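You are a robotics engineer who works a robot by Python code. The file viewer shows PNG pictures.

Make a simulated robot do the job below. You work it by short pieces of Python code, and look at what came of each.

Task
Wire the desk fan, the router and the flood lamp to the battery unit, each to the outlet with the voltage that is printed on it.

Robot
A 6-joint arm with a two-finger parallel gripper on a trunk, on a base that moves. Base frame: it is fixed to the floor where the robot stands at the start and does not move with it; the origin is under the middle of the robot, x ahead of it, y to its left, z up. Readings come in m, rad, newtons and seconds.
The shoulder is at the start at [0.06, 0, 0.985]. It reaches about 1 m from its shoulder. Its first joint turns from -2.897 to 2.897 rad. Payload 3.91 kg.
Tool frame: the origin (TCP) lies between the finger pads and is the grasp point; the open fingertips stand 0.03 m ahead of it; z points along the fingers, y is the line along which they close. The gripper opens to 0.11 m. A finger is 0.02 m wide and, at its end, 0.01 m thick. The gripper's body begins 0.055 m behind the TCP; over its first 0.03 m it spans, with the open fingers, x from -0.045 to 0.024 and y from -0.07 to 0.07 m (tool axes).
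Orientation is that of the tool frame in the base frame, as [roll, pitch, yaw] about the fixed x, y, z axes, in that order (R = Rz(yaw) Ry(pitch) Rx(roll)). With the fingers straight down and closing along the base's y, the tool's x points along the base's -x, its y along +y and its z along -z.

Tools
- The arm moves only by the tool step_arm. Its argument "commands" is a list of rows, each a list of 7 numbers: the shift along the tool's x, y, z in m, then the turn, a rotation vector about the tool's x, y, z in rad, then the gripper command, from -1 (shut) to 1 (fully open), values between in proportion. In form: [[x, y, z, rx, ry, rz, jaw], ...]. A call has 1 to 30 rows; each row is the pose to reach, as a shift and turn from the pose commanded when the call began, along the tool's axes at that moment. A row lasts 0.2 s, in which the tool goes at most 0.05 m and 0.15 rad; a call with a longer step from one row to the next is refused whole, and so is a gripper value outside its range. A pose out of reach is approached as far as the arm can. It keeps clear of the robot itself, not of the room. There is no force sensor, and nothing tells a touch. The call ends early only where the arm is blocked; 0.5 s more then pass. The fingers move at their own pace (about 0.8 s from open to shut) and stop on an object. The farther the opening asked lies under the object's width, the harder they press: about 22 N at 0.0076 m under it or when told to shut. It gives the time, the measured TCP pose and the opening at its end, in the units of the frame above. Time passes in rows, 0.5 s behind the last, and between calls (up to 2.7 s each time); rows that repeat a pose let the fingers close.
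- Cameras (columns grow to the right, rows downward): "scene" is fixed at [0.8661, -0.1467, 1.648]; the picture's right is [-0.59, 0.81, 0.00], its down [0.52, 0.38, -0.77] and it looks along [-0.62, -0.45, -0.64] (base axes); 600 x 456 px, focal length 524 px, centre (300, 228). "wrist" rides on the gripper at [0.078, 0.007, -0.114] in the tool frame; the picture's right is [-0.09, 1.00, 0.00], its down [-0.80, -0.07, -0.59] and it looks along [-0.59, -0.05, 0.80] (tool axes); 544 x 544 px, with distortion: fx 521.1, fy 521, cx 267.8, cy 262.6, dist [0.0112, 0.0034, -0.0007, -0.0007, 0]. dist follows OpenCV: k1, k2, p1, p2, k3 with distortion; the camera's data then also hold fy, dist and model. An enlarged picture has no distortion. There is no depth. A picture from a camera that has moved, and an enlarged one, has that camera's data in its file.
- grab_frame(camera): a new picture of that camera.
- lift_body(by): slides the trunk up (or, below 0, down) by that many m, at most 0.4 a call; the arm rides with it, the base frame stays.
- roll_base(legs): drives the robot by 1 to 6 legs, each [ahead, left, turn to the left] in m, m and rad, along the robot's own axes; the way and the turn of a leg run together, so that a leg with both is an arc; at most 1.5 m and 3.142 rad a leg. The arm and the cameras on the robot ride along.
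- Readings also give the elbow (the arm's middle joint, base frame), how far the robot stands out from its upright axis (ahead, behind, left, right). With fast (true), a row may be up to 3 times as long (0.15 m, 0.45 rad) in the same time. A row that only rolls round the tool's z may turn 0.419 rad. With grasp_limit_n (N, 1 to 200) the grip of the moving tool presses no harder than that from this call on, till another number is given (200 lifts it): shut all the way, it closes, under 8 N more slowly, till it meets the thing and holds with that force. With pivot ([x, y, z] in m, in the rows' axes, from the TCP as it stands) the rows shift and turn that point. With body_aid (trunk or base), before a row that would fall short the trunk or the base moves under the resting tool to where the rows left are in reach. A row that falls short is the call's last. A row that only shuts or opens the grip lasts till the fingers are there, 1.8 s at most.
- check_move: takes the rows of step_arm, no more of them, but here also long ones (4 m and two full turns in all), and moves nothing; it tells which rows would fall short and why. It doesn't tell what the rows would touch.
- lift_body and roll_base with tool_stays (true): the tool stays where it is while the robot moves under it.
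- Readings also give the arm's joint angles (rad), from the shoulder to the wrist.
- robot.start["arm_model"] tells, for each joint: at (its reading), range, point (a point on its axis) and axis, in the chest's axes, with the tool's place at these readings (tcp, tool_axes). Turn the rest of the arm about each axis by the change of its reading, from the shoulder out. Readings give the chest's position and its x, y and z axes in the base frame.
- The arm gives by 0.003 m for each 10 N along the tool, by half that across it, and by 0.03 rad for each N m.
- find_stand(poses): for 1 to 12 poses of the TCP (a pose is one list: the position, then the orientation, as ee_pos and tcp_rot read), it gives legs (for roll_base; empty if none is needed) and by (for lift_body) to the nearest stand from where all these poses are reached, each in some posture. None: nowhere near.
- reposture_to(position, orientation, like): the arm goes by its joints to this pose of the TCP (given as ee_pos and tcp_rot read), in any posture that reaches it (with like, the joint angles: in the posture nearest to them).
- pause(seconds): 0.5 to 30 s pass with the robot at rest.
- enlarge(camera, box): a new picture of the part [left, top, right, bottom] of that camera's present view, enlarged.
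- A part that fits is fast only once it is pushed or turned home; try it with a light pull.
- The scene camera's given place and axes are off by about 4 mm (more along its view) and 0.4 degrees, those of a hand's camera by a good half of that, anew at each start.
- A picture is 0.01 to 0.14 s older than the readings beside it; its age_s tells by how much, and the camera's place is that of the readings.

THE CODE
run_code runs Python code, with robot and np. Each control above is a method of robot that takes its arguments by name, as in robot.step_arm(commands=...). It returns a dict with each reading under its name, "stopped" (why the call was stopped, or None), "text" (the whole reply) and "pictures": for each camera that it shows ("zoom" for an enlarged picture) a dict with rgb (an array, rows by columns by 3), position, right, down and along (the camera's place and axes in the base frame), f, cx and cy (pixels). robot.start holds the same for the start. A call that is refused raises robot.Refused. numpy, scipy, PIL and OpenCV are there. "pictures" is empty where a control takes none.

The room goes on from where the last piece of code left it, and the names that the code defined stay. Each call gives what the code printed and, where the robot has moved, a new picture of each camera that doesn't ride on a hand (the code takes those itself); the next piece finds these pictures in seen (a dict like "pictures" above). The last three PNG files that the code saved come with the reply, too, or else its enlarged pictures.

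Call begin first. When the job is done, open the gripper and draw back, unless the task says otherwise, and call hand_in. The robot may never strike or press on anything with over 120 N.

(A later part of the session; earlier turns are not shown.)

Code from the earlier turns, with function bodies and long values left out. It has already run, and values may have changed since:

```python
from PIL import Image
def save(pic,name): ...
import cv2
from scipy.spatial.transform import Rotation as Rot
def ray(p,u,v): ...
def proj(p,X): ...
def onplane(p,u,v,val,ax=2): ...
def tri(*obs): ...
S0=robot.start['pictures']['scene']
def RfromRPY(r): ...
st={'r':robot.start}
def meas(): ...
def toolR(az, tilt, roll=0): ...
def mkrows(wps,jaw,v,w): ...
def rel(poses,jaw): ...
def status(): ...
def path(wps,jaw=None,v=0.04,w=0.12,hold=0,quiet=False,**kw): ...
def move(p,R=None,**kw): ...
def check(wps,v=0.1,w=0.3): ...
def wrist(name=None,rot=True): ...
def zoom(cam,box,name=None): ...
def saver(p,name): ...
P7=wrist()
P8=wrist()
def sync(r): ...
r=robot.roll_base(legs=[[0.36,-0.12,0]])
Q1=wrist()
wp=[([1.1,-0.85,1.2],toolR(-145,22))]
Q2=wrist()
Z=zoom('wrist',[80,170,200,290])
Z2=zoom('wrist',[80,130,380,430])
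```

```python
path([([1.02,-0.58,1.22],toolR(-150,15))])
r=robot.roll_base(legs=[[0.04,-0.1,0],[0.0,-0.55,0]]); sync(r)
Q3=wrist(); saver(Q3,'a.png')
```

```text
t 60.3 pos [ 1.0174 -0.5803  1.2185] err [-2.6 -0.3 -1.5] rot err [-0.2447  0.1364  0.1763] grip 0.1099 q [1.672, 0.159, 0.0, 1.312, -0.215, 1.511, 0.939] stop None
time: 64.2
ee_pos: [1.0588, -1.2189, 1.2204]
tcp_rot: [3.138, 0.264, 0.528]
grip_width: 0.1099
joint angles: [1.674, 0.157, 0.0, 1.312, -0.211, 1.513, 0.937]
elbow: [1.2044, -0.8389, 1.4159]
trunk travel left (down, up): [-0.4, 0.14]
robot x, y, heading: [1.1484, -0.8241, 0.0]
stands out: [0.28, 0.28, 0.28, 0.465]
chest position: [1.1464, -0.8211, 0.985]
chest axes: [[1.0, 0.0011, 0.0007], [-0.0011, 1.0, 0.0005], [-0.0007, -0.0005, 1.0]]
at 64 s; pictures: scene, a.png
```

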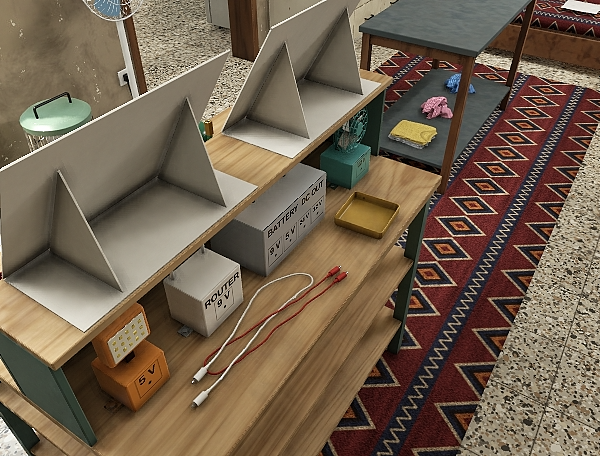

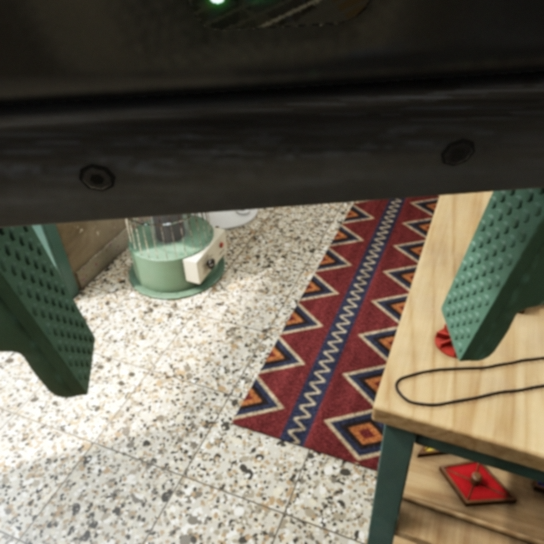

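```python
wp=[([0.9,-1.2,1.15],toolR(-190,5)),([0.74,-1.2,1.0],toolR(-232,0))]
check(wp); path(wp)
A1=wrist('a.png')
move([0.70,-1.16,0.90],toolR(-232,0))
A2=wrist('b.png')
```

```text
every row is in reach
t 67.6 pos [ 0.7384 -1.2011  0.9991] err [-1.6 -1.1 -0.9] rot err [ 0.4228 -0.0775 -0.3691] grip 0.1099 q [2.351, 0.756, 0.0, 1.037, -0.003, 1.353, 1.705] stop None
t 68.8 pos [ 0.6997 -1.1605  0.8989] err [-0.3 -0.5 -1.1] rot err [ 0.4229 -0.0771 -0.2546] grip 0.1099 q [2.443, 0.878, 0.0, 1.117, -0.005, 1.148, 1.613] stop None
at 69 s; pictures: scene, a.png, b.png
```

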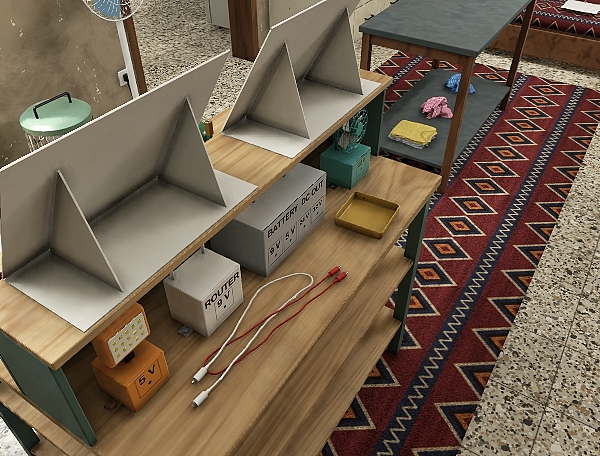

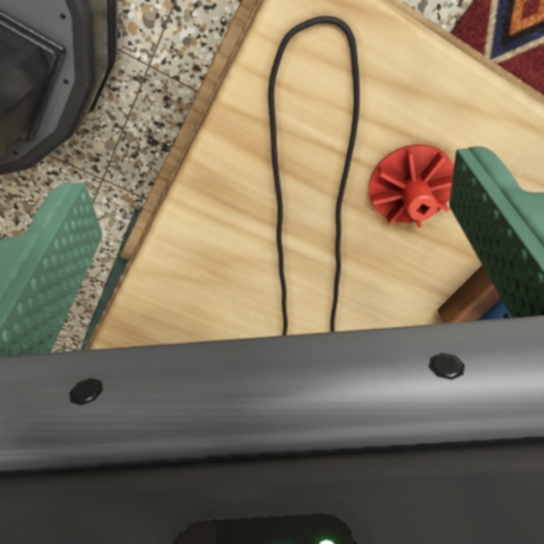

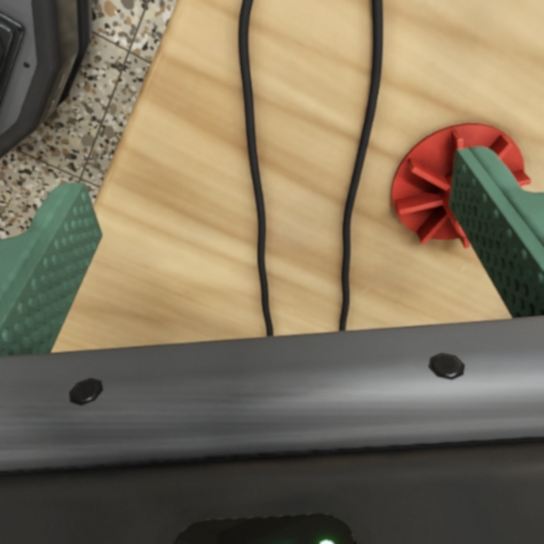

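```python
def projN(p,X):
    d=X-np.array(p['position'])
    z=d@np.array(p['along']); x=d@np.array(p['right'])/z; y=d@np.array(p['down'])/z
    if p.get('dist') is not None:
        k1,k2,p1,p2,k3=p['dist']; r2=x*x+y*y; s=1+k1*r2+k2*r2*r2
        x,y=x*s+2*p1*x*y+p2*(r2+2*x*x), y*s+p1*(r2+2*y*y)+2*p2*x*y
    return np.stack([p['cx']+p['f']*x,p['cy']+p.get('fy',p['f'])*y],-1)
def ortho(p,x0,x1,y0,y1,z,res=0.0005,grid=None):
    xs=np.arange(x0,x1,res); ys=np.arange(y1,y0,-res)
    X,Y=np.meshgrid(xs,ys); P=np.stack([X,Y,np.full_like(X,z)],-1)
    uv=projN(p,P).astype(np.float32)
    im=cv2.remap(p['rgb'],uv[...,0],uv[...,1],cv2.INTER_LINEAR)
    if grid:
        im=im.copy()
        for x in np.arange(np.ceil(x0/grid)*grid,x1,grid):
            u=int(round((x-x0)/res)); cv2.line(im,(u,0),(u,8),(0,0,255),1); cv2.putText(im,'%.2f'%x,(u+2,20),0,0.4,(0,0,255),1)
            for y in np.arange(np.ceil(y0/grid)*grid,y1,grid):
                v=int(round((y1-y)/res)); cv2.drawMarker(im,(u,v),(0,0,255),0,5,1)
        for y in np.arange(np.ceil(y0/grid)*grid,y1,grid):
            v=int(round((y1-y)/res)); cv2.putText(im,'%.2f'%y,(2,v-2),0,0.4,(0,0,255),1)
    return im
def hp(im):
    g=im.astype(np.float32).mean(-1); return cv2.GaussianBlur(g,(0,0),1)-cv2.GaussianBlur(g,(0,0),8)
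for z in np.arange(0.796,0.816,0.002):
    a=hp(ortho(A1,0.64,0.70,-1.17,-1.10,z)); b=hp(ortho(A2,0.64,0.70,-1.17,-1.10,z))
    print(round(z,3),np.corrcoef(a.ravel(),b.ravel())[0,1], cv2.phaseCorrelate(a,b))
print(tri((Q2,543-175,543-347),(Q3,543-373,543-416),(Q1,543-345,543-232)))
print(tri((Q2,543-262,543-287),(A1,424,209)))
Image.fromarray(ortho(A1,0.5,0.8,-1.26,-1.0,0.805,grid=0.05)).save('a.png')
```

```text
0.796 0.867912763152905 ((0.32643266912758406, -0.11437113460155501), 0.6964347234478703)
0.798 0.8767356694882085 ((0.4255783813842129, -0.10068687246177888), 0.7204585166992965)
0.8 0.8837866372536691 ((0.5724838391002933, -0.18397752567756243), 0.7023098782256797)
0.802 0.8893603886259883 ((0.4835526841194522, -0.15863167561468572), 0.7043535725937949)
0.804 0.8935410227274408 ((0.4673395883972731, -0.06604125288116336), 0.7427846420694281)
0.806 0.8960164668808935 ((0.4102027144884488, -0.06787009093160634), 0.7253590065020102)
0.808 0.8968424317059865 ((0.4041029688524276, -0.011307346365853732), 0.7185786951471258)
0.81 0.8969077501355751 ((0.3833180488136705, 0.03878372679496067), 0.715632556102894)
0.812 0.8948922797200298 ((0.257158944767383, 0.23582382218398834), 0.6412464574531272)
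0.814 0.890159330894778 ((0.12314602384803663, 0.2551211919486036), 0.6222880480466065)
(array([ 0.7521, -1.2436,  0.7897]), array([0.0018, 0.004 , 0.0025]))
(array([ 0.6066, -1.1777,  0.832 ]), array([0.0019, 0.0019]))
at 69 s; pictures: a.png
```

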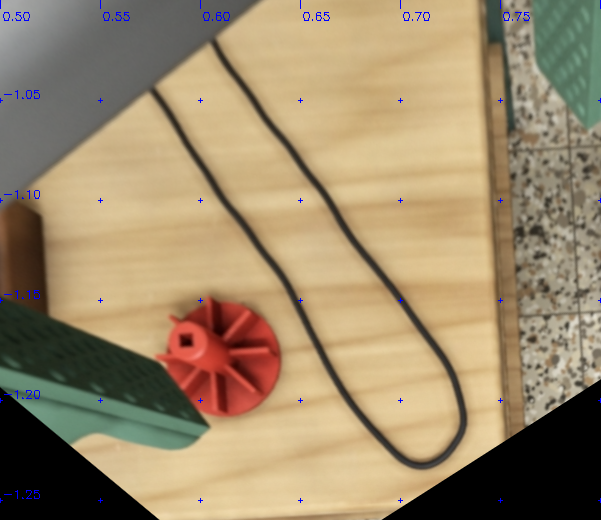

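```python
R=toolR(-232,0)
move(np.array([0.72,-1.19,0.92])+0.05*R[:,1],R,hold=2)
A3=wrist('a.png')
move(np.array([0.72,-1.19,0.92])-0.05*R[:,1],R,hold=2)
A4=wrist('b.png')
for z in np.arange(0.794,0.812,0.001):
    a=hp(ortho(A3,0.65,0.73,-1.21,-1.13,z)); b=hp(ortho(A4,0.65,0.73,-1.21,-1.13,z))
    print(round(z,3),np.corrcoef(a.ravel(),b.ravel())[0,1])
```

```text
t 69.7 pos [ 0.6814 -1.2215  0.9156] err [ 0.8005 -0.7169 -4.4   ] rot err [ 0.4229 -0.0771 -0.2546] grip 0.1099 q [2.389, 0.963, 0.0, 0.89, -0.005, 1.292, 1.667] stop None
t 70.8 pos [ 0.7601 -1.1625  0.9183] err [ 0.6995 -3.2831 -1.7   ] rot err [ 0.3525  0.0134 -0.2543] grip 0.1099 q [2.374, 0.754, 0.0, 1.286, -0.005, 1.101, 1.682] stop None
0.794 0.5299965596091799
0.795 0.6649330120320356
0.796 0.7731447966834325
0.797 0.8427815794752586
0.798 0.8636899244875703
0.799 0.8295577077952778
0.8 0.7422379559984128
0.801 0.6125830523286016
0.802 0.45810494258059314
0.803 0.29539030321811166
0.804 0.1367257108485426
0.805 -0.008533321369333565
0.806 -0.13161985741160065
0.807 -0.22518487838286108
0.808 -0.2836280497649789
0.809 -0.30767680068746867
0.81 -0.3037779969622206
0.811 -0.28257892246206834
0.812 -0.25360435069455883
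at 71 s; pictures: scene, a.png, b.png
```

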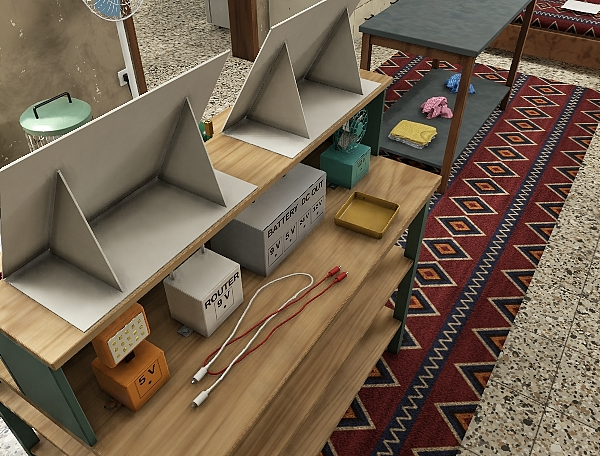

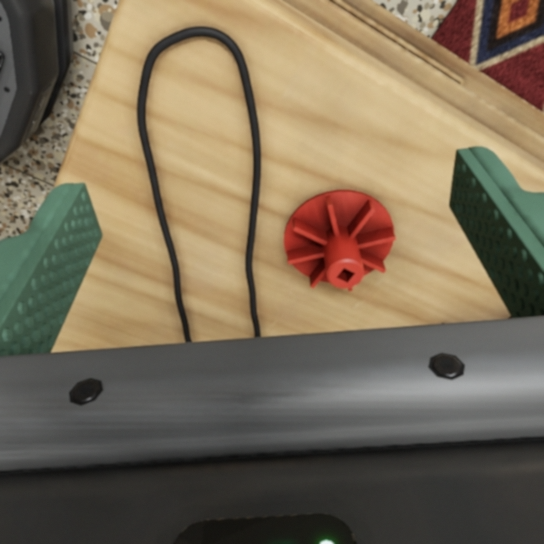

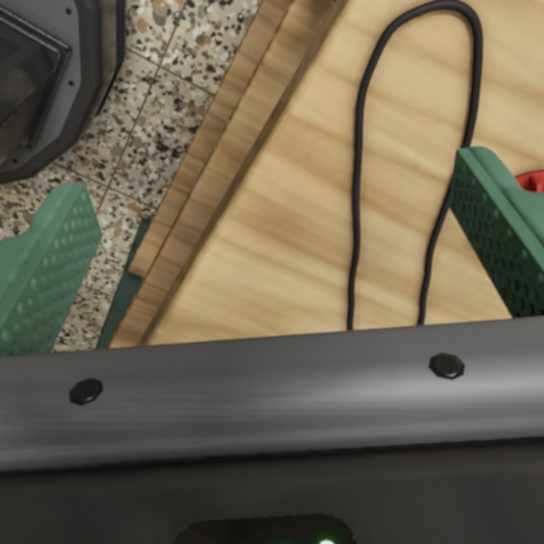

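```python
def settle(t=0.6,quiet=False):
    st['r']=robot.pause(seconds=t)
    if not quiet: status()
def look(name=None):
    settle(0.6); p=wrist(name); p['tcp']=meas(); return p
A4=look()
move(np.array([0.72,-1.19,0.92])+0.05*R[:,1],R)
A3=look()
for z in np.arange(0.794,0.806,0.001):
    a=hp(ortho(A3,0.65,0.73,-1.21,-1.13,z)); b=hp(ortho(A4,0.65,0.73,-1.21,-1.13,z))
    print(round(z,3),np.corrcoef(a.ravel(),b.ravel())[0,1])
Image.fromarray(ortho(A3,0.55,0.8,-1.26,-1.05,0.802,grid=0.02)).save('a.png')
```

```text
t 71.4 pos [ 0.76   -1.1624  0.9185] err [ 0.5995 -3.1831 -1.5   ] rot err [ 0.4229 -0.0771 -0.2546] grip 0.1099 q [2.374, 0.756, 0.0, 1.285, -0.005, 1.105, 1.682] stop None
t 72.5 pos [ 0.6821 -1.2197  0.9169] err [ 1.5005  1.0831 -3.1   ] rot err [ 0.4229 -0.0771 -0.2546] grip 0.1099 q [2.391, 0.96, 0.0, 0.894, -0.005, 1.292, 1.663] stop None
t 73.1 pos [ 0.6824 -1.2198  0.9167] err [ 1.8005  0.9831 -3.3   ] rot err [ 0.4329  0.0036 -0.1972] grip 0.1099 q [2.391, 0.958, 0.0, 0.897, -0.005, 1.288, 1.665] stop None
0.794 0.6352417003124555
0.795 0.7532135838613182
0.796 0.837854939796161
0.797 0.8781568858445203
0.798 0.8653543881956802
0.799 0.7982332182962323
0.8 0.6843263171039733
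0.801 0.5383742042386059
0.802 0.37707868888777357
0.803 0.21511526285804855
0.804 0.06163093721601232
0.805 -0.07419875291528771
0.806 -0.1839660342213239
at 73 s; pictures: scene, a.png
```

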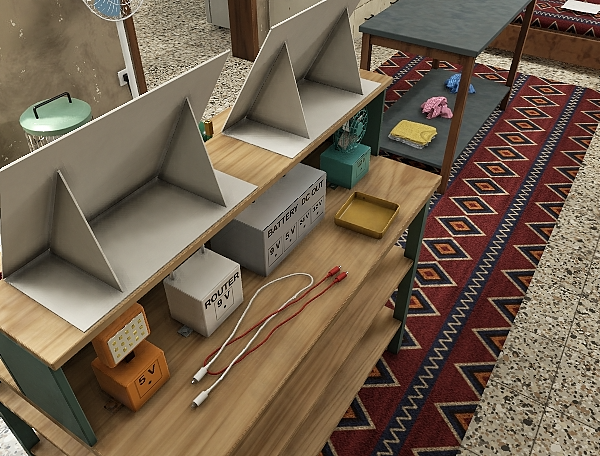

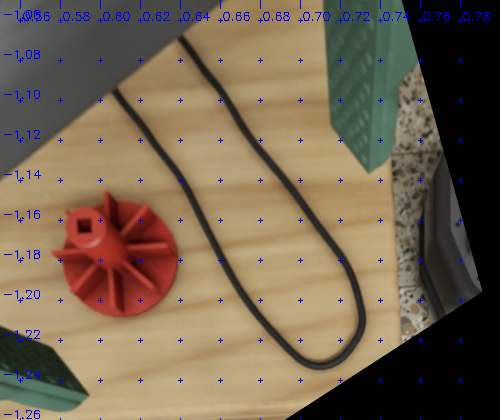

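```python
def jw(wd): return float(np.clip(2*wd/0.11-1,-1,1))
def resync(): st['p'],st['R']=meas()
def goto(p,R=None,n=2,tol=0.0005,**kw):
    p=np.array(p,float)
    if R is None: R=st.get('Rt',st['R'])
    st['Rt']=R
    resync(); ok=move(p,R,quiet=True,**kw)
    kw.pop('jaw',None)
    for i in range(n):
        if not ok: break
        pm,Rm=meas()
        if np.linalg.norm(pm-p)<tol and np.linalg.norm(Rot.from_matrix(Rm.T@R).as_rotvec())<0.004: break
        resync(); ok=move(p,R,quiet=True,**kw)
    status(); return ok
def grip(wd,**kw):
    j=jw(wd) if wd>0 else -1.0
    r=robot.step_arm(commands=[[0,0,0,0,0,0,j]],**kw); st['r']=r; st['jaw']=j; status()
R=toolR(-235,0)
goto([0.719,-1.178,0.86],R,jaw=jw(0.03))
A5=look('a.png')
print(proj(A5,[0.719,-1.178,0.80]))
```

```text
t 75.0 pos [ 0.7194 -1.1792  0.86  ] err [ 0.4 -1.2  0. ] rot err [ 0.0714 -0.2014  0.168 ] grip 0.03 q [2.403, 0.915, 0.0, 1.168, 0.003, 1.056, 1.695] stop None
t 75.6 pos [ 0.7193 -1.1792  0.86  ] err [ 0.3 -1.2  0. ] rot err [-0.0221 -0.2673  0.2828] grip 0.03 q [2.403, 0.915, 0.0, 1.168, 0.003, 1.058, 1.695] stop None
[264.6602 152.6007]
at 76 s; pictures: scene, a.png
```

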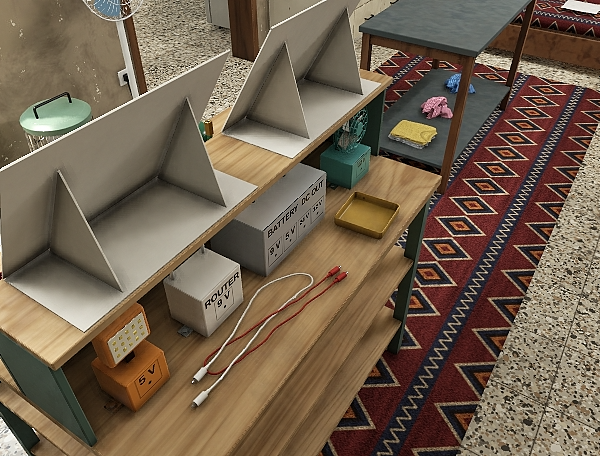

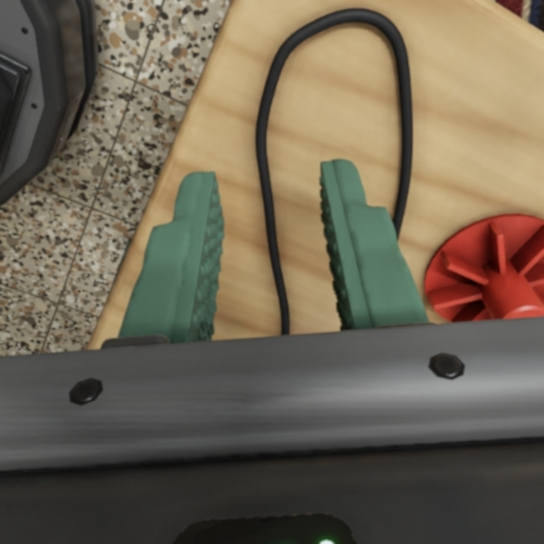

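```python
goto([0.719,-1.178,0.835],R,v=0.015,n=1)
goto([0.719,-1.178,0.829],R,v=0.005,n=1)
A6=look('a.png')
zoom('wrist',[170,120,370,320],'b.png');
```

```text
t 77.0 pos [ 0.7173 -1.18    0.8343] err [-1.7 -2.  -0.7] rot err [ 0.0717 -0.2013  0.3399] grip 0.03 q [2.402, 0.956, 0.0, 1.175, 0.002, 1.012, 1.695] stop None
t 78.3 pos [ 0.7194 -1.1772  0.8293] err [0.4 0.8 0.3] rot err [ 0.1045 -0.2482  0.2254] grip 0.0305 q [2.402, 0.958, 0.0, 1.183, -0.002, 1.0, 1.698] stop None
t 78.9 pos [ 0.7194 -1.1772  0.8292] err [0.4 0.8 0.2] rot err [ 0.0386 -0.1545  0.2253] grip 0.0305 q [2.402, 0.958, 0.0, 1.185, -0.002, 0.998, 1.7] stop None
at 79 s; pictures: scene, a.png, b.png
```

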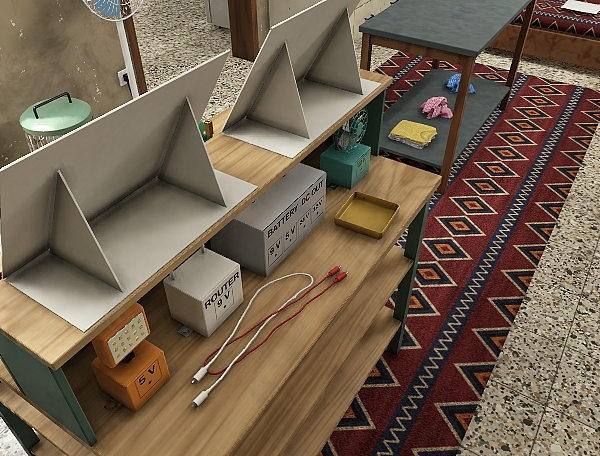

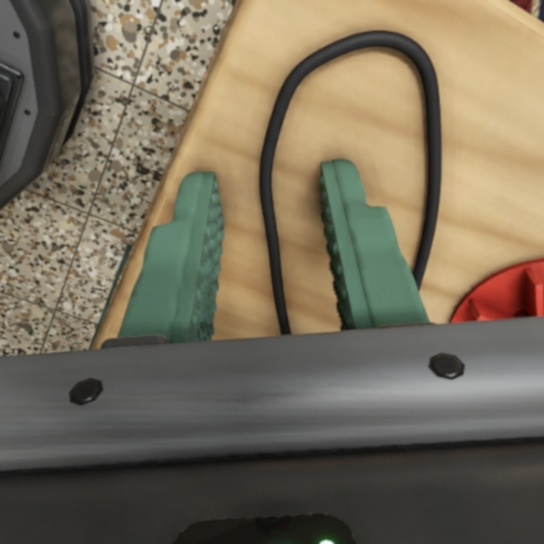

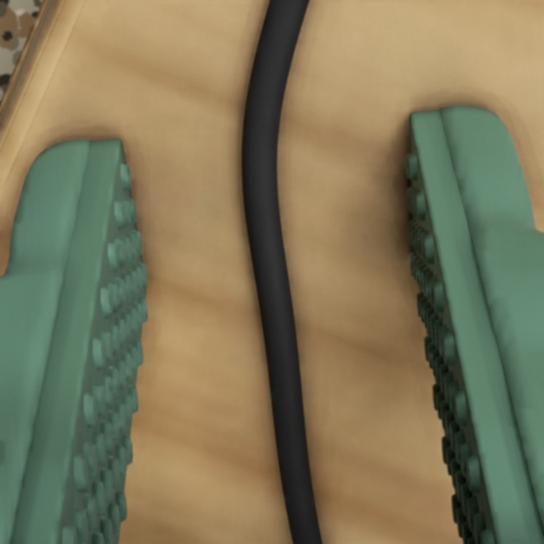

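```python
grip(0)
move(st['p']+[-0.004,0.006,0.03],v=0.01)
A7=look('a.png')
```

```text
t 80.0 pos [ 0.7199 -1.1787  0.8297] err [ 0.9 -0.7  0.7] rot err [ 0.0386 -0.1545  0.2253] grip 0.003 q [2.4, 0.958, 0.0, 1.183, 0.0, 0.998, 1.7] stop None
t 81.3 pos [ 0.7168 -1.1723  0.8583] err [ 1.8 -0.3 -0.7] rot err [ 0.1982 -0.1823  0.2251] grip 0.003 q [2.41, 0.916, 0.0, 1.175, -0.002, 1.052, 1.689] stop None
t 81.9 pos [ 0.7169 -1.1724  0.8584] err [ 1.9 -0.4 -0.6] rot err [ 0.1982 -0.1823  0.2251] grip 0.003 q [2.41, 0.916, 0.0, 1.175, -0.002, 1.051, 1.689] stop None
at 82 s; pictures: scene, a.png
```

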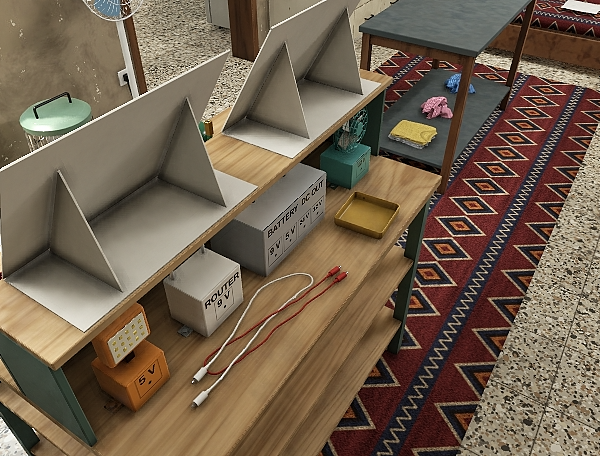

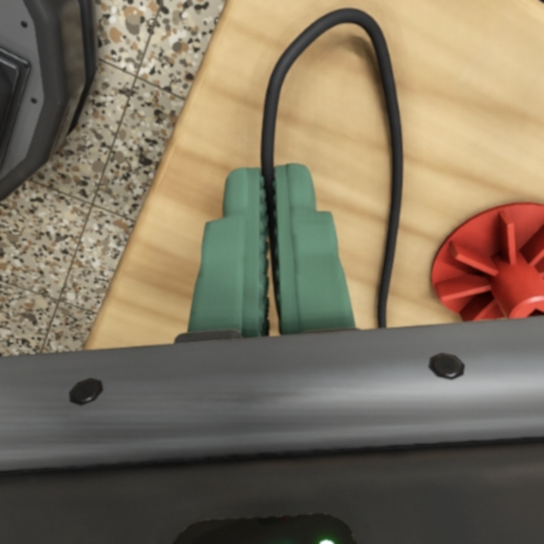

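```python
wp=[([0.70,-1.11,0.97],R),([0.69,-1.07,1.1],R),([0.70,-1.06,1.22],R)]
check(wp)
path(wp,v=0.02,w=0.1)
A8=look('a.png')
```

```text
would fall short: row 2, 3, 4, 5, 6 (row 2: the arm would meet the robot's body; short by 0.053 m and 0.0 rad; the last pose is in reach with the trunk moved by 0.05 m; with body_aid the robot looks for a place from which the rows are in reach)
t 83.8 pos [ 0.7096 -1.1349  0.9397] err [   9.6  -74.9 -280.3] rot err [ 0.1982 -0.1823  0.2251] grip 0.003 q [2.466, 0.78, 0.0, 1.169, -0.002, 1.192, 1.634] stop None
t 84.4 pos [ 0.7096 -1.1348  0.9396] err [   9.6  -74.8 -280.4] rot err [ 0.1982 -0.1823  0.2251] grip 0.003 q [2.466, 0.78, 0.0, 1.169, -0.002, 1.192, 1.634] stop None
at 84 s; pictures: scene, a.png
```

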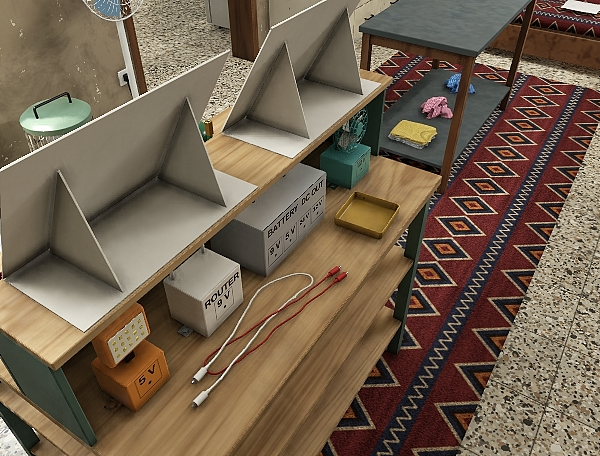

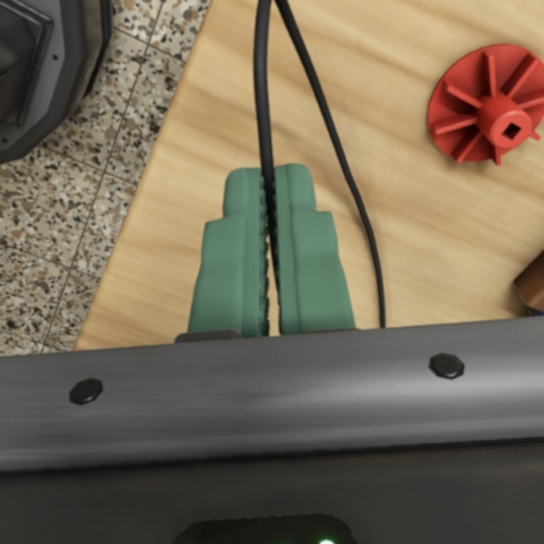

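```python
def path(wps,jaw=None,v=0.04,w=0.12,hold=0,quiet=False,**kw):
    if jaw is None: jaw=st['jaw']
    poses=mkrows(wps,jaw,v,w); poses+= [poses[-1]]*hold
    c=robot.check_move(commands=rel([(np.array(p,float),R) for p,R in (poses[::max(1,len(poses)//25+1)]+[poses[-1]])],jaw))
    if 'every row is in reach' not in c['text'] and not kw.get('body_aid'):
        print('NOT MOVED:',c['text']); raise RuntimeError('unreachable')
    while poses:
        ch,poses=poses[:30],poses[30:]
        r=robot.step_arm(commands=rel(ch,jaw),**kw); st['r']=r; st['jaw']=jaw
        if r['stopped'] or np.linalg.norm(meas()[0]-ch[-1][0])>0.015:
            print('STOPPED',r['text']); resync(); raise RuntimeError('stopped')
        st['p'],st['R']=ch[-1]
    if not quiet: status()
    return True
resync()
r=robot.roll_base(legs=[[0,0,-0.9]],tool_stays=True); sync(r)
```

```text
time: 92.1
ee_pos: [0.706, -1.1292, 0.9399]
tcp_rot: [-3.139, -0.004, -0.968]
grip_width: 0.003
joint angles: [1.611, 0.695, 0.0, 1.325, 0.003, 1.124, 1.585]
elbow: [0.9932, -1.0049, 1.3486]
trunk travel left (down, up): [-0.4, 0.14]
robot x, y, heading: [1.1476, -0.821, -0.908]
stands out: [0.28, 0.28, 0.28, 0.596]
chest position: [1.145, -0.8208, 0.9856]
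chest axes: [[0.6132, -0.7899, 0.0007], [0.7899, 0.6132, 0.0019], [-0.0019, -0.0007, 1.0]]
at 92 s; pictures: scene
```

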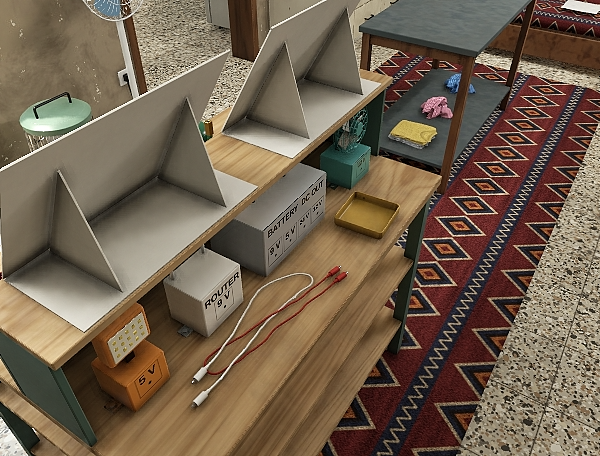

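```python
wp=[([0.70,-1.10,1.0],R),([0.69,-1.07,1.1],R),([0.70,-1.06,1.22],R)]
path(wp,v=0.02,w=0.1)
A8=look('a.png')
r=robot.lift_body(by=0.13); sync(r)
A9=look('b.png')
```

```text
t 96.0 pos [ 0.6999 -1.0605  1.2194] err [-0.1 -0.5 -0.6] rot err [0.24   0.0571 0.1678] grip 0.003 q [1.724, 0.48, 0.0, 0.857, -0.003, 1.805, 1.463] stop None
t 96.6 pos [ 0.6998 -1.0607  1.219 ] err [-0.2 -0.7 -1. ] rot err [0.24   0.0571 0.1678] grip 0.003 q [1.724, 0.48, 0.0, 0.857, -0.003, 1.805, 1.463] stop None
time: 99.0
ee_pos: [0.6995, -1.0601, 1.3474]
tcp_rot: [-3.14, 0.004, -0.957]
grip_width: 0.003
joint angles: [1.724, 0.48, 0.0, 0.852, -0.003, 1.81, 1.463]
elbow: [1.049, -0.942, 1.5204]
trunk travel left (down, up): [-0.53, 0.01]
robot x, y, heading: [1.1476, -0.821, -0.908]
stands out: [0.28, 0.28, 0.28, 0.559]
chest position: [1.1471, -0.8201, 1.1125]
chest axes: [[0.6134, -0.7898, 0.0009], [0.7898, 0.6134, 0.0017], [-0.0019, -0.0004, 1.0]]
t 99.7 pos [ 0.6996 -1.06    1.3478] err [0.1 0.1 0.4] rot err [0. 0. 0.] grip 0.003 q [1.724, 0.48, 0.0, 0.85, -0.003, 1.81, 1.463] stop None
at 100 s; pictures: scene, a.png, b.png
```

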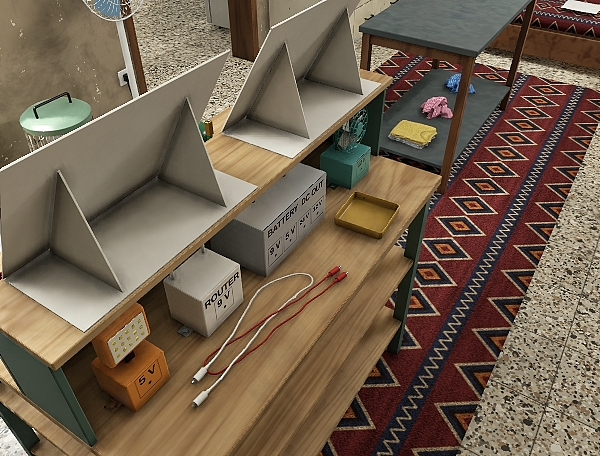

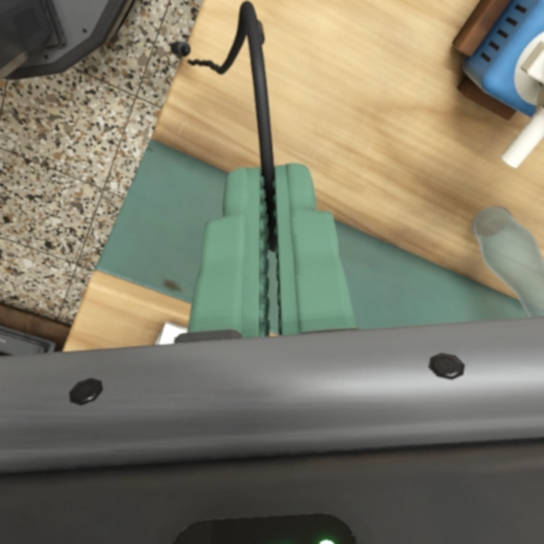

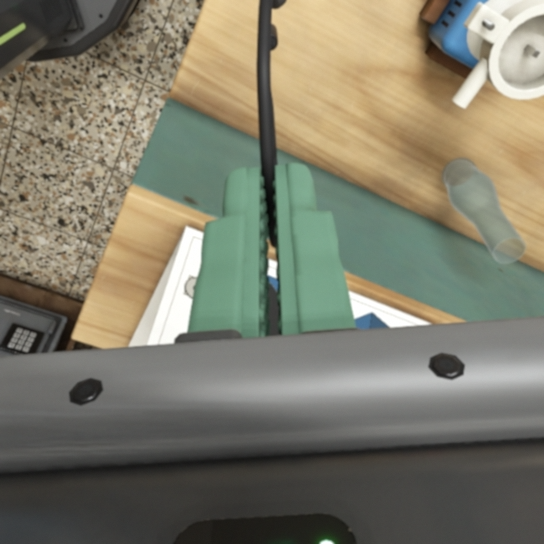

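```python
path([([0.9,-1.18,1.35],toolR(-215,0)),([1.1,-1.24,1.35],toolR(-170,0))],v=0.02,w=0.08)
r=robot.roll_base(legs=[[0,0,0.908]],tool_stays=True); sync(r)
path([([1.27,-1.22,1.35],toolR(-140,0))],v=0.02,w=0.08)
A9=look('a.png')
```

```text
t 107.9 pos [ 1.1006 -1.2415  1.3513] err [ 0.6 -1.5  1.3] rot err [-0.232   0.1345 -0.4886] grip 0.003 q [0.709, 0.145, 0.0, 1.257, -0.003, 1.735, 1.354] stop None
time: 115.8
ee_pos: [1.1006, -1.2429, 1.3513]
tcp_rot: [3.141, 0.001, 0.179]
grip_width: 0.003
joint angles: [1.669, 0.269, 0.0, 1.119, 0.0, 1.754, 1.295]
elbow: [1.2005, -0.8868, 1.5394]
trunk travel left (down, up): [-0.527, 0.013]
robot x, y, heading: [1.1492, -0.8202, 0.002]
stands out: [0.28, 0.28, 0.28, 0.482]
chest position: [1.1464, -0.8215, 1.1114]
chest axes: [[1.0, 0.001, 0.0007], [-0.001, 1.0, 0.0013], [-0.0007, -0.0013, 1.0]]
t 118.6 pos [ 1.2702 -1.2188  1.3504] err [0.2 1.2 0.4] rot err [ 0.1279  0.2569 -0.0078] grip 0.003 q [1.25, 0.194, 0.0, 1.206, -0.003, 1.742, 1.196] stop None
t 119.2 pos [ 1.2702 -1.2189  1.3506] err [0.2 1.1 0.6] rot err [ 0.0401  0.1833 -0.0077] grip 0.003 q [1.25, 0.194, 0.0, 1.206, -0.003, 1.742, 1.196] stop None
at 119 s; pictures: scene, a.png
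```

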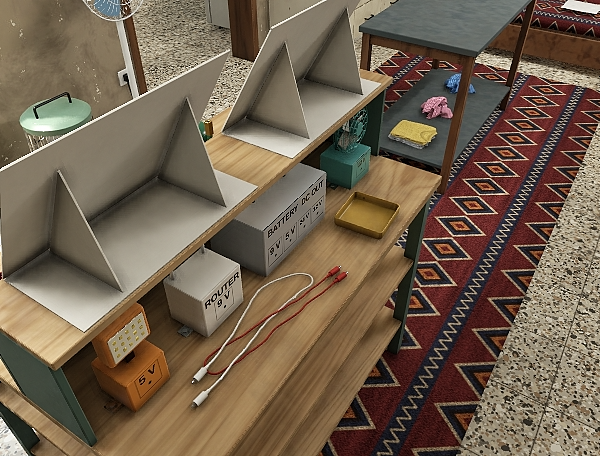

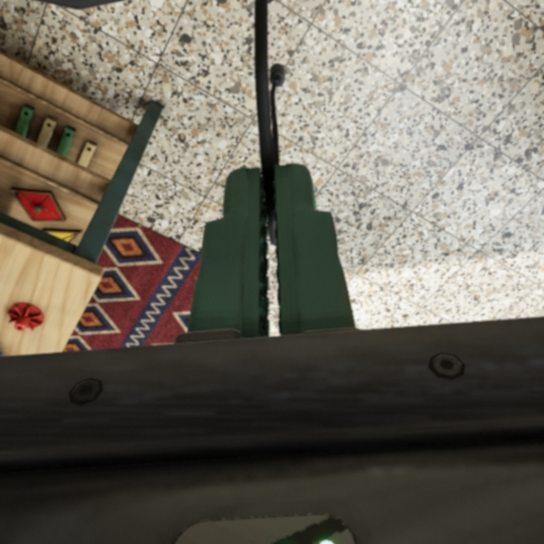

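```python
r=robot.roll_base(legs=[[0,0.66,0],[-0.2,0.06,0]]); sync(r)
b=np.array(r['robot x, y, heading'])
path([([b[0]+0.3,b[1]-0.28,1.35],toolR(-150,0))],v=0.02,w=0.08)
r=robot.roll_base(legs=[[-0.75,-0.01,0]]); sync(r)
A9=look('a.png')
```

```text
time: 127.3
ee_pos: [1.0698, -0.5007, 1.3503]
tcp_rot: [3.141, 0.0, 0.706]
grip_width: 0.003
joint angles: [1.251, 0.194, 0.0, 1.208, 0.0, 1.742, 1.194]
elbow: [1.0151, -0.1332, 1.5428]
trunk travel left (down, up): [-0.527, 0.013]
robot x, y, heading: [0.9454, -0.1052, 0.011]
stands out: [0.28, 0.28, 0.28, 0.457]
chest position: [0.9448, -0.105, 1.1123]
chest axes: [[0.9999, 0.0101, 0.0004], [-0.0101, 0.9999, 0.001], [-0.0004, -0.001, 1.0]]
t 130.1 pos [ 1.2465 -0.3838  1.3498] err [ 1.1  1.4 -0.2] rot err [0.0421 0.2232 0.3092] grip 0.003 q [0.691, 0.12, 0.0, 1.286, 0.0, 1.738, 1.932] stop None
time: 134.2
ee_pos: [0.5099, -0.3994, 1.3517]
tcp_rot: [3.139, 0.0, 0.523]
grip_width: 0.003
joint angles: [0.738, 0.122, 0.0, 1.283, 0.012, 1.735, 1.892]
elbow: [0.267, -0.1231, 1.5459]
trunk travel left (down, up): [-0.527, 0.013]
robot x, y, heading: [0.2029, -0.1195, 0.011]
stands out: [0.4, 0.28, 0.282, 0.342]
chest position: [0.2135, -0.1129, 1.1139]
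chest axes: [[0.9999, 0.0121, -0.0101], [-0.0122, 0.9999, -0.009], [0.01, 0.0091, 0.9999]]
t 134.9 pos [ 0.5076 -0.3987  1.352 ] err [-2.3  0.7  0.3] rot err [ 0.0286 -0.0496 -0.    ] grip 0.003 q [0.74, 0.12, 0.0, 1.283, 0.012, 1.735, 1.892] stop None
at 135 s; pictures: scene, a.png
```

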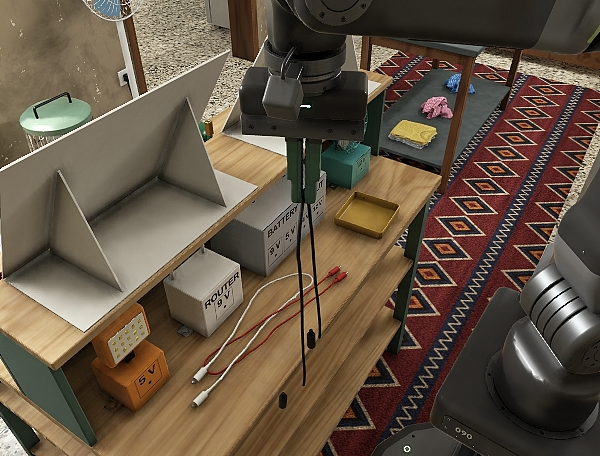

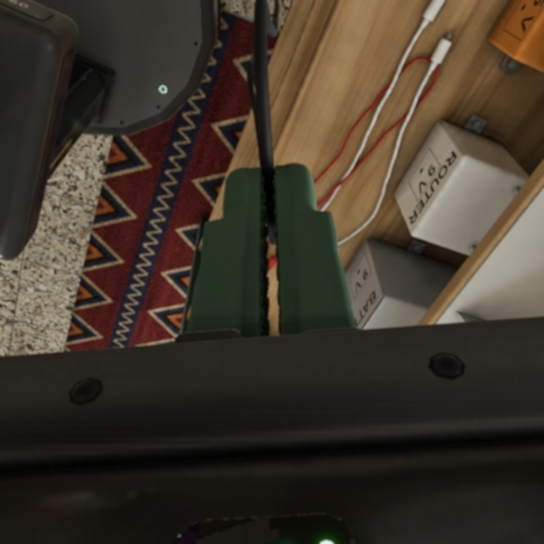

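```python
zoom('scene',[240,310,370,420],'a.png')
settle(4)
zoom('scene',[240,310,370,420],'b.png');
print(onplane(P8,543-275,543-470,0),onplane(P7,543-45,543-487,0.85))
```

```text
t 142.0 pos [ 0.5076 -0.3987  1.352 ] err [-2.3  0.7  0.3] rot err [ 0.0286 -0.0496 -0.    ] grip 0.003 q [0.74, 0.12, 0.0, 1.283, 0.012, 1.735, 1.892] stop None
[0.6131 0.3807 0.    ] [-0.0185  0.3172  0.85  ]
at 142 s; pictures: scene, a.png, b.png
```

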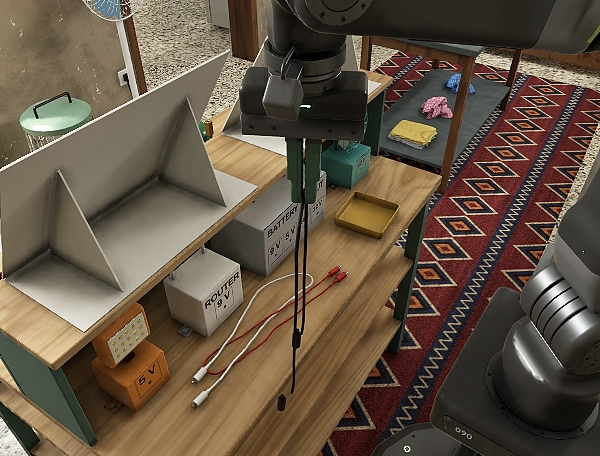

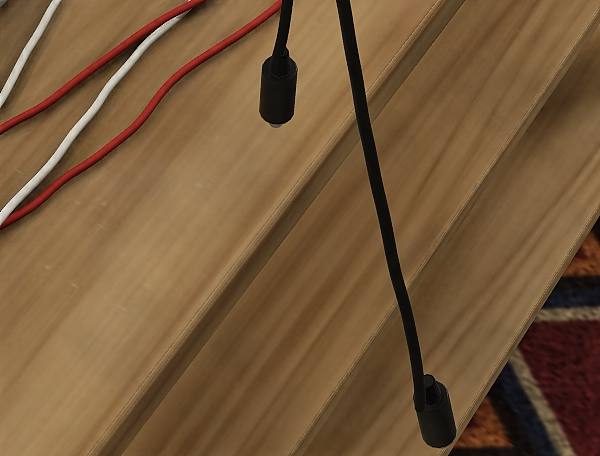

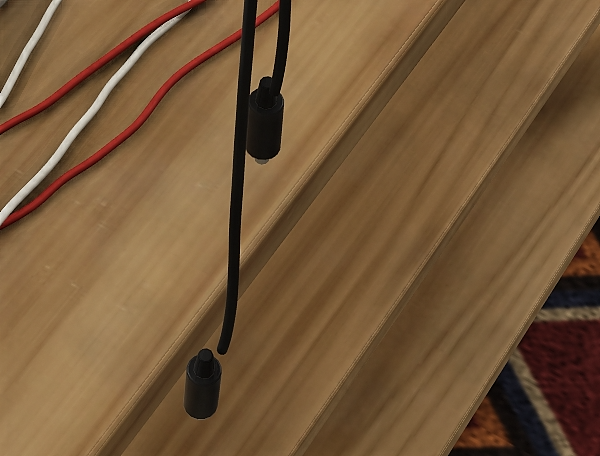

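```python
print(onplane(S0,585,90,0),onplane(S0,485,395,0))
for uv in [(283,409),(297,348)]:
    o,d=ray(S0,*uv); s=((np.array([0.5076,-0.3987])-o[:2])@d[:2])/(d[:2]@d[:2]); print(o+s*d)
r=robot.roll_base(legs=[[-0.36,0.07,-0.011]]); sync(r)
path([([-0.05,-0.5,1.36],toolR(-170,0)),([-0.28,-0.60,1.36],toolR(-180,0))],v=0.015,w=0.06)
settle(5)
A9=look('a.png')
zoom('scene',[320,60,480,240],'b.png');
```

```text
[-3.1387 -0.5697  0.    ] [-0.3595 -0.2321  0.    ]
[ 0.5297 -0.4254  0.9181]
[ 0.5151 -0.4088  1.067 ]
time: 147.5
ee_pos: [0.1458, -0.3361, 1.3515]
tcp_rot: [3.138, -0.001, 0.516]
grip_width: 0.003
joint angles: [0.71, 0.157, 0.0, 1.262, 0.005, 1.731, 1.92]
elbow: [-0.0788, -0.0649, 1.5437]
trunk travel left (down, up): [-0.527, 0.013]
robot x, y, heading: [-0.1523, -0.0543, 0.002]
stands out: [0.395, 0.282, 0.283, 0.341]
chest position: [-0.1581, -0.0428, 1.1133]
chest axes: [[1.0, 0.0031, 0.0064], [-0.0031, 0.9999, -0.0115], [-0.0064, 0.0114, 0.9999]]
t 156.3 pos [-0.28   -0.6018  1.3575] err [ 0.  -1.8 -2.5] rot err [0.3203 0.0578 0.1717] grip 0.003 q [1.766, 0.684, 0.0, 0.536, -0.012, 1.936, 1.374] stop None
t 161.3 pos [-0.2788 -0.6014  1.356 ] err [ 1.2 -1.4 -4. ] rot err [0.3202 0.1724 0.1714] grip 0.003 q [1.765, 0.682, 0.0, 0.538, -0.012, 1.934, 1.374] stop None
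t 161.9 pos [-0.2788 -0.6014  1.356 ] err [ 1.2 -1.4 -4. ] rot err [0.3202 0.1724 0.1714] grip 0.003 q [1.765, 0.682, 0.0, 0.538, -0.012, 1.934, 1.374] stop None
at 162 s; pictures: scene, a.png, b.png
```

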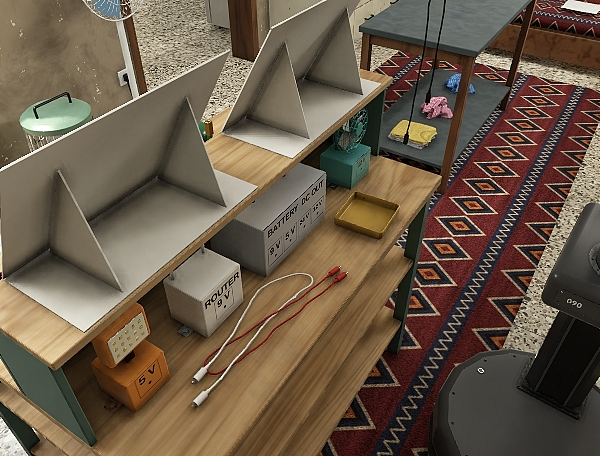

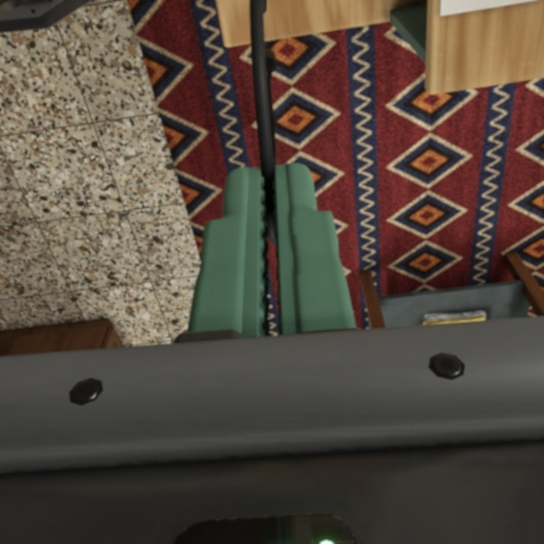

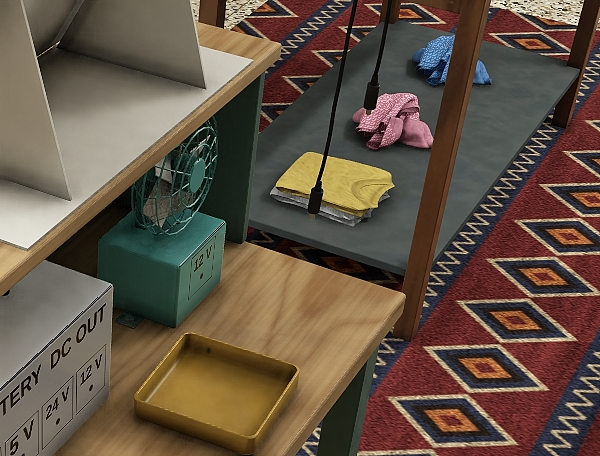

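```python
R=toolR(-180,0)
path([([-0.32,-0.64,1.30],R)],v=0.008)
settle(3)
for i in range(3):
    z=zoom('scene',[320,60,480,240],'abc'[i]+'.png'); 
    settle(0.5,True)
print(proj(z,[-0.285,-0.64,0.8]),proj(z,[-0.285,-0.64,0.85]),proj(z,[-0.35,-0.64,1.0]))
```

```text
t 167.8 pos [-0.3191 -0.6407  1.2973] err [ 0.9 -0.7 -2.7] rot err [0.3202 0.1724 0.1714] grip 0.003 q [1.815, 0.81, 0.0, 0.485, -0.012, 1.859, 1.325] stop None
t 170.8 pos [-0.3191 -0.6407  1.2974] err [ 0.9 -0.7 -2.6] rot err [0.3202 0.1724 0.1714] grip 0.003 q [1.815, 0.81, 0.0, 0.485, -0.014, 1.859, 1.325] stop None
[299.9085 302.6682] [305.5416 264.8544] [352.7074 116.5907]
at 173 s; pictures: scene, a.png, b.png, c.png
```

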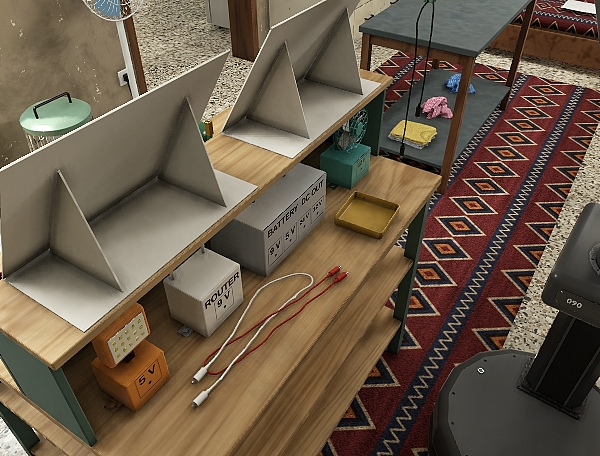

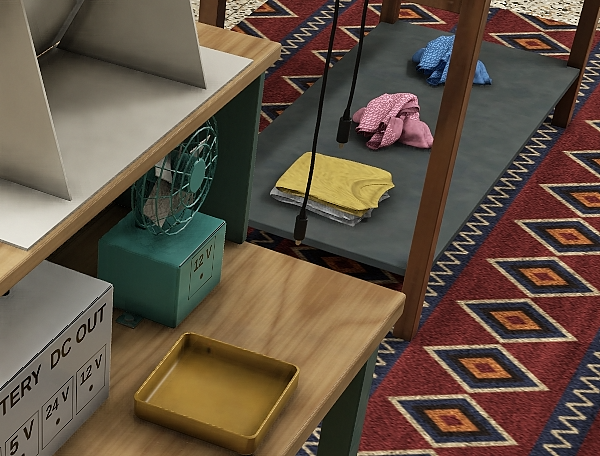

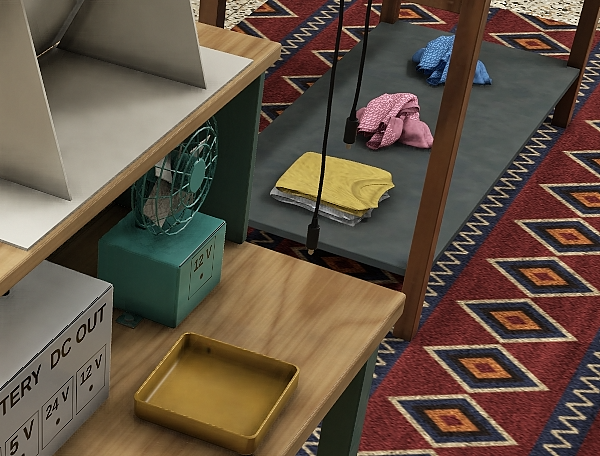

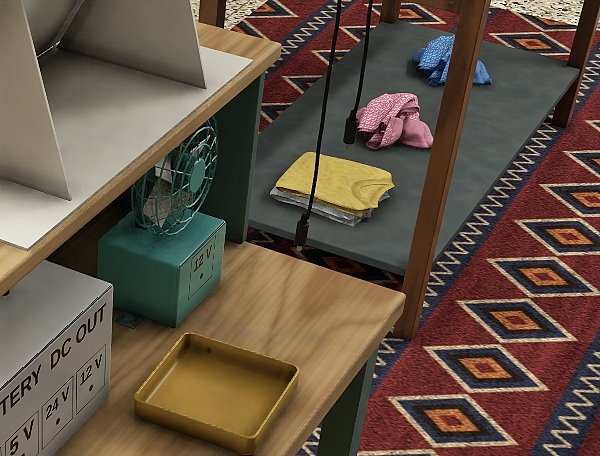

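```python
path([([-0.32,-0.645,1.235],R),([-0.26,-0.625,1.19],R),([-0.235,-0.60,1.15],R)],v=0.008)
settle(1)
z=zoom('scene',[320,100,480,240],'a.png'); 
```

```text
t 181.6 pos [-0.2336 -0.603   1.1474] err [ 1.4 -3.  -2.6] rot err [0.2056 0.1722 0.1716] grip 0.003 q [1.689, 0.691, 0.0, 1.112, -0.012, 1.353, 1.456] stop None
t 182.6 pos [-0.2338 -0.6031  1.1477] err [ 1.2 -3.1 -2.3] rot err [0.3202 0.1724 0.1714] grip 0.003 q [1.691, 0.691, 0.0, 1.11, -0.01, 1.354, 1.456] stop None
at 183 s; pictures: scene, a.png
```

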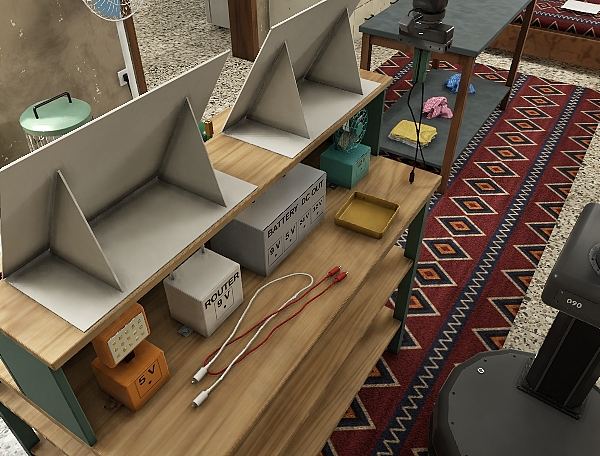

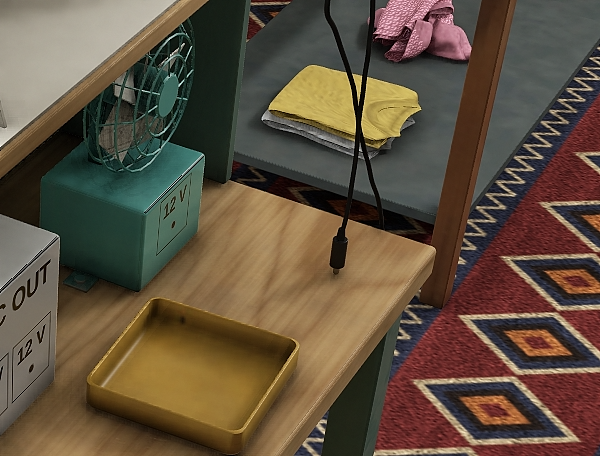

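```python
path([([-0.24,-0.62,1.22],R),([-0.25,-0.635,1.26],R)],v=0.005)
settle(3)
z=zoom('scene',[320,100,480,240],'a.png'); 
```

```text
t 190.7 pos [-0.2493 -0.6368  1.2581] err [ 0.7 -1.8 -1.9] rot err [0.2056 0.1722 0.1716] grip 0.003 q [1.707, 0.728, 0.0, 0.735, -0.01, 1.691, 1.435] stop None
t 193.8 pos [-0.2492 -0.6367  1.2579] err [ 0.8 -1.7 -2.1] rot err [0.3202 0.1724 0.1714] grip 0.003 q [1.707, 0.728, 0.0, 0.737, -0.01, 1.691, 1.435] stop None
at 194 s; pictures: scene, a.png
```

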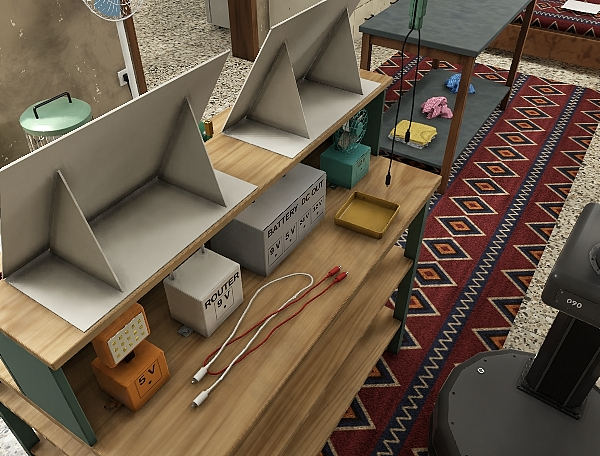

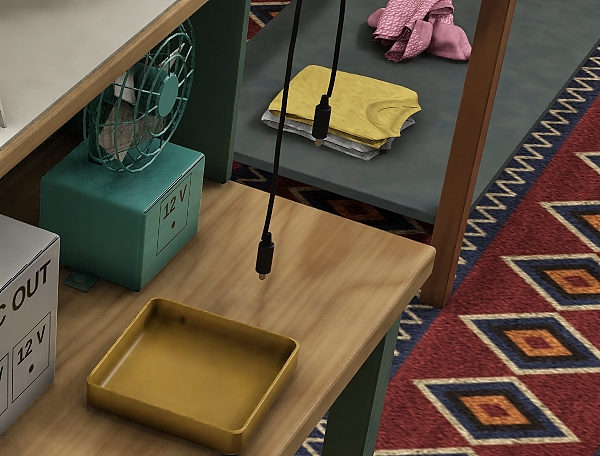

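```python
path([([-0.26,-0.635,1.238],R),([-0.235,-0.635,1.222],R)],v=0.004)
settle(0.5)
z=zoom('scene',[320,100,480,240],'a.png'); 
path([([-0.215,-0.63,1.20],R)],v=0.004)
settle(0.5)
z=zoom('scene',[320,100,480,240],'b.png'); 
```

```text
t 199.9 pos [-0.2333 -0.6357  1.2185] err [ 1.7 -0.7 -3.5] rot err [0.3202 0.1724 0.1714] grip 0.003 q [1.682, 0.726, 0.0, 0.85, -0.01, 1.581, 1.459] stop None
t 200.5 pos [-0.2336 -0.6356  1.2186] err [ 1.4 -0.6 -3.4] rot err [0.3202 0.1724 0.1714] grip 0.003 q [1.684, 0.726, 0.0, 0.85, -0.01, 1.581, 1.459] stop None
t 202.7 pos [-0.2136 -0.632   1.1972] err [ 1.4 -2.  -2.8] rot err [0.3202 0.1724 0.1714] grip 0.003 q [1.651, 0.714, 0.0, 0.929, -0.01, 1.513, 1.492] stop None
t 203.3 pos [-0.2138 -0.6321  1.1975] err [ 1.2 -2.1 -2.5] rot err [0.3202 0.1724 0.1714] grip 0.003 q [1.651, 0.714, 0.0, 0.929, -0.01, 1.515, 1.492] stop None
at 203 s; pictures: scene, a.png, b.png
```

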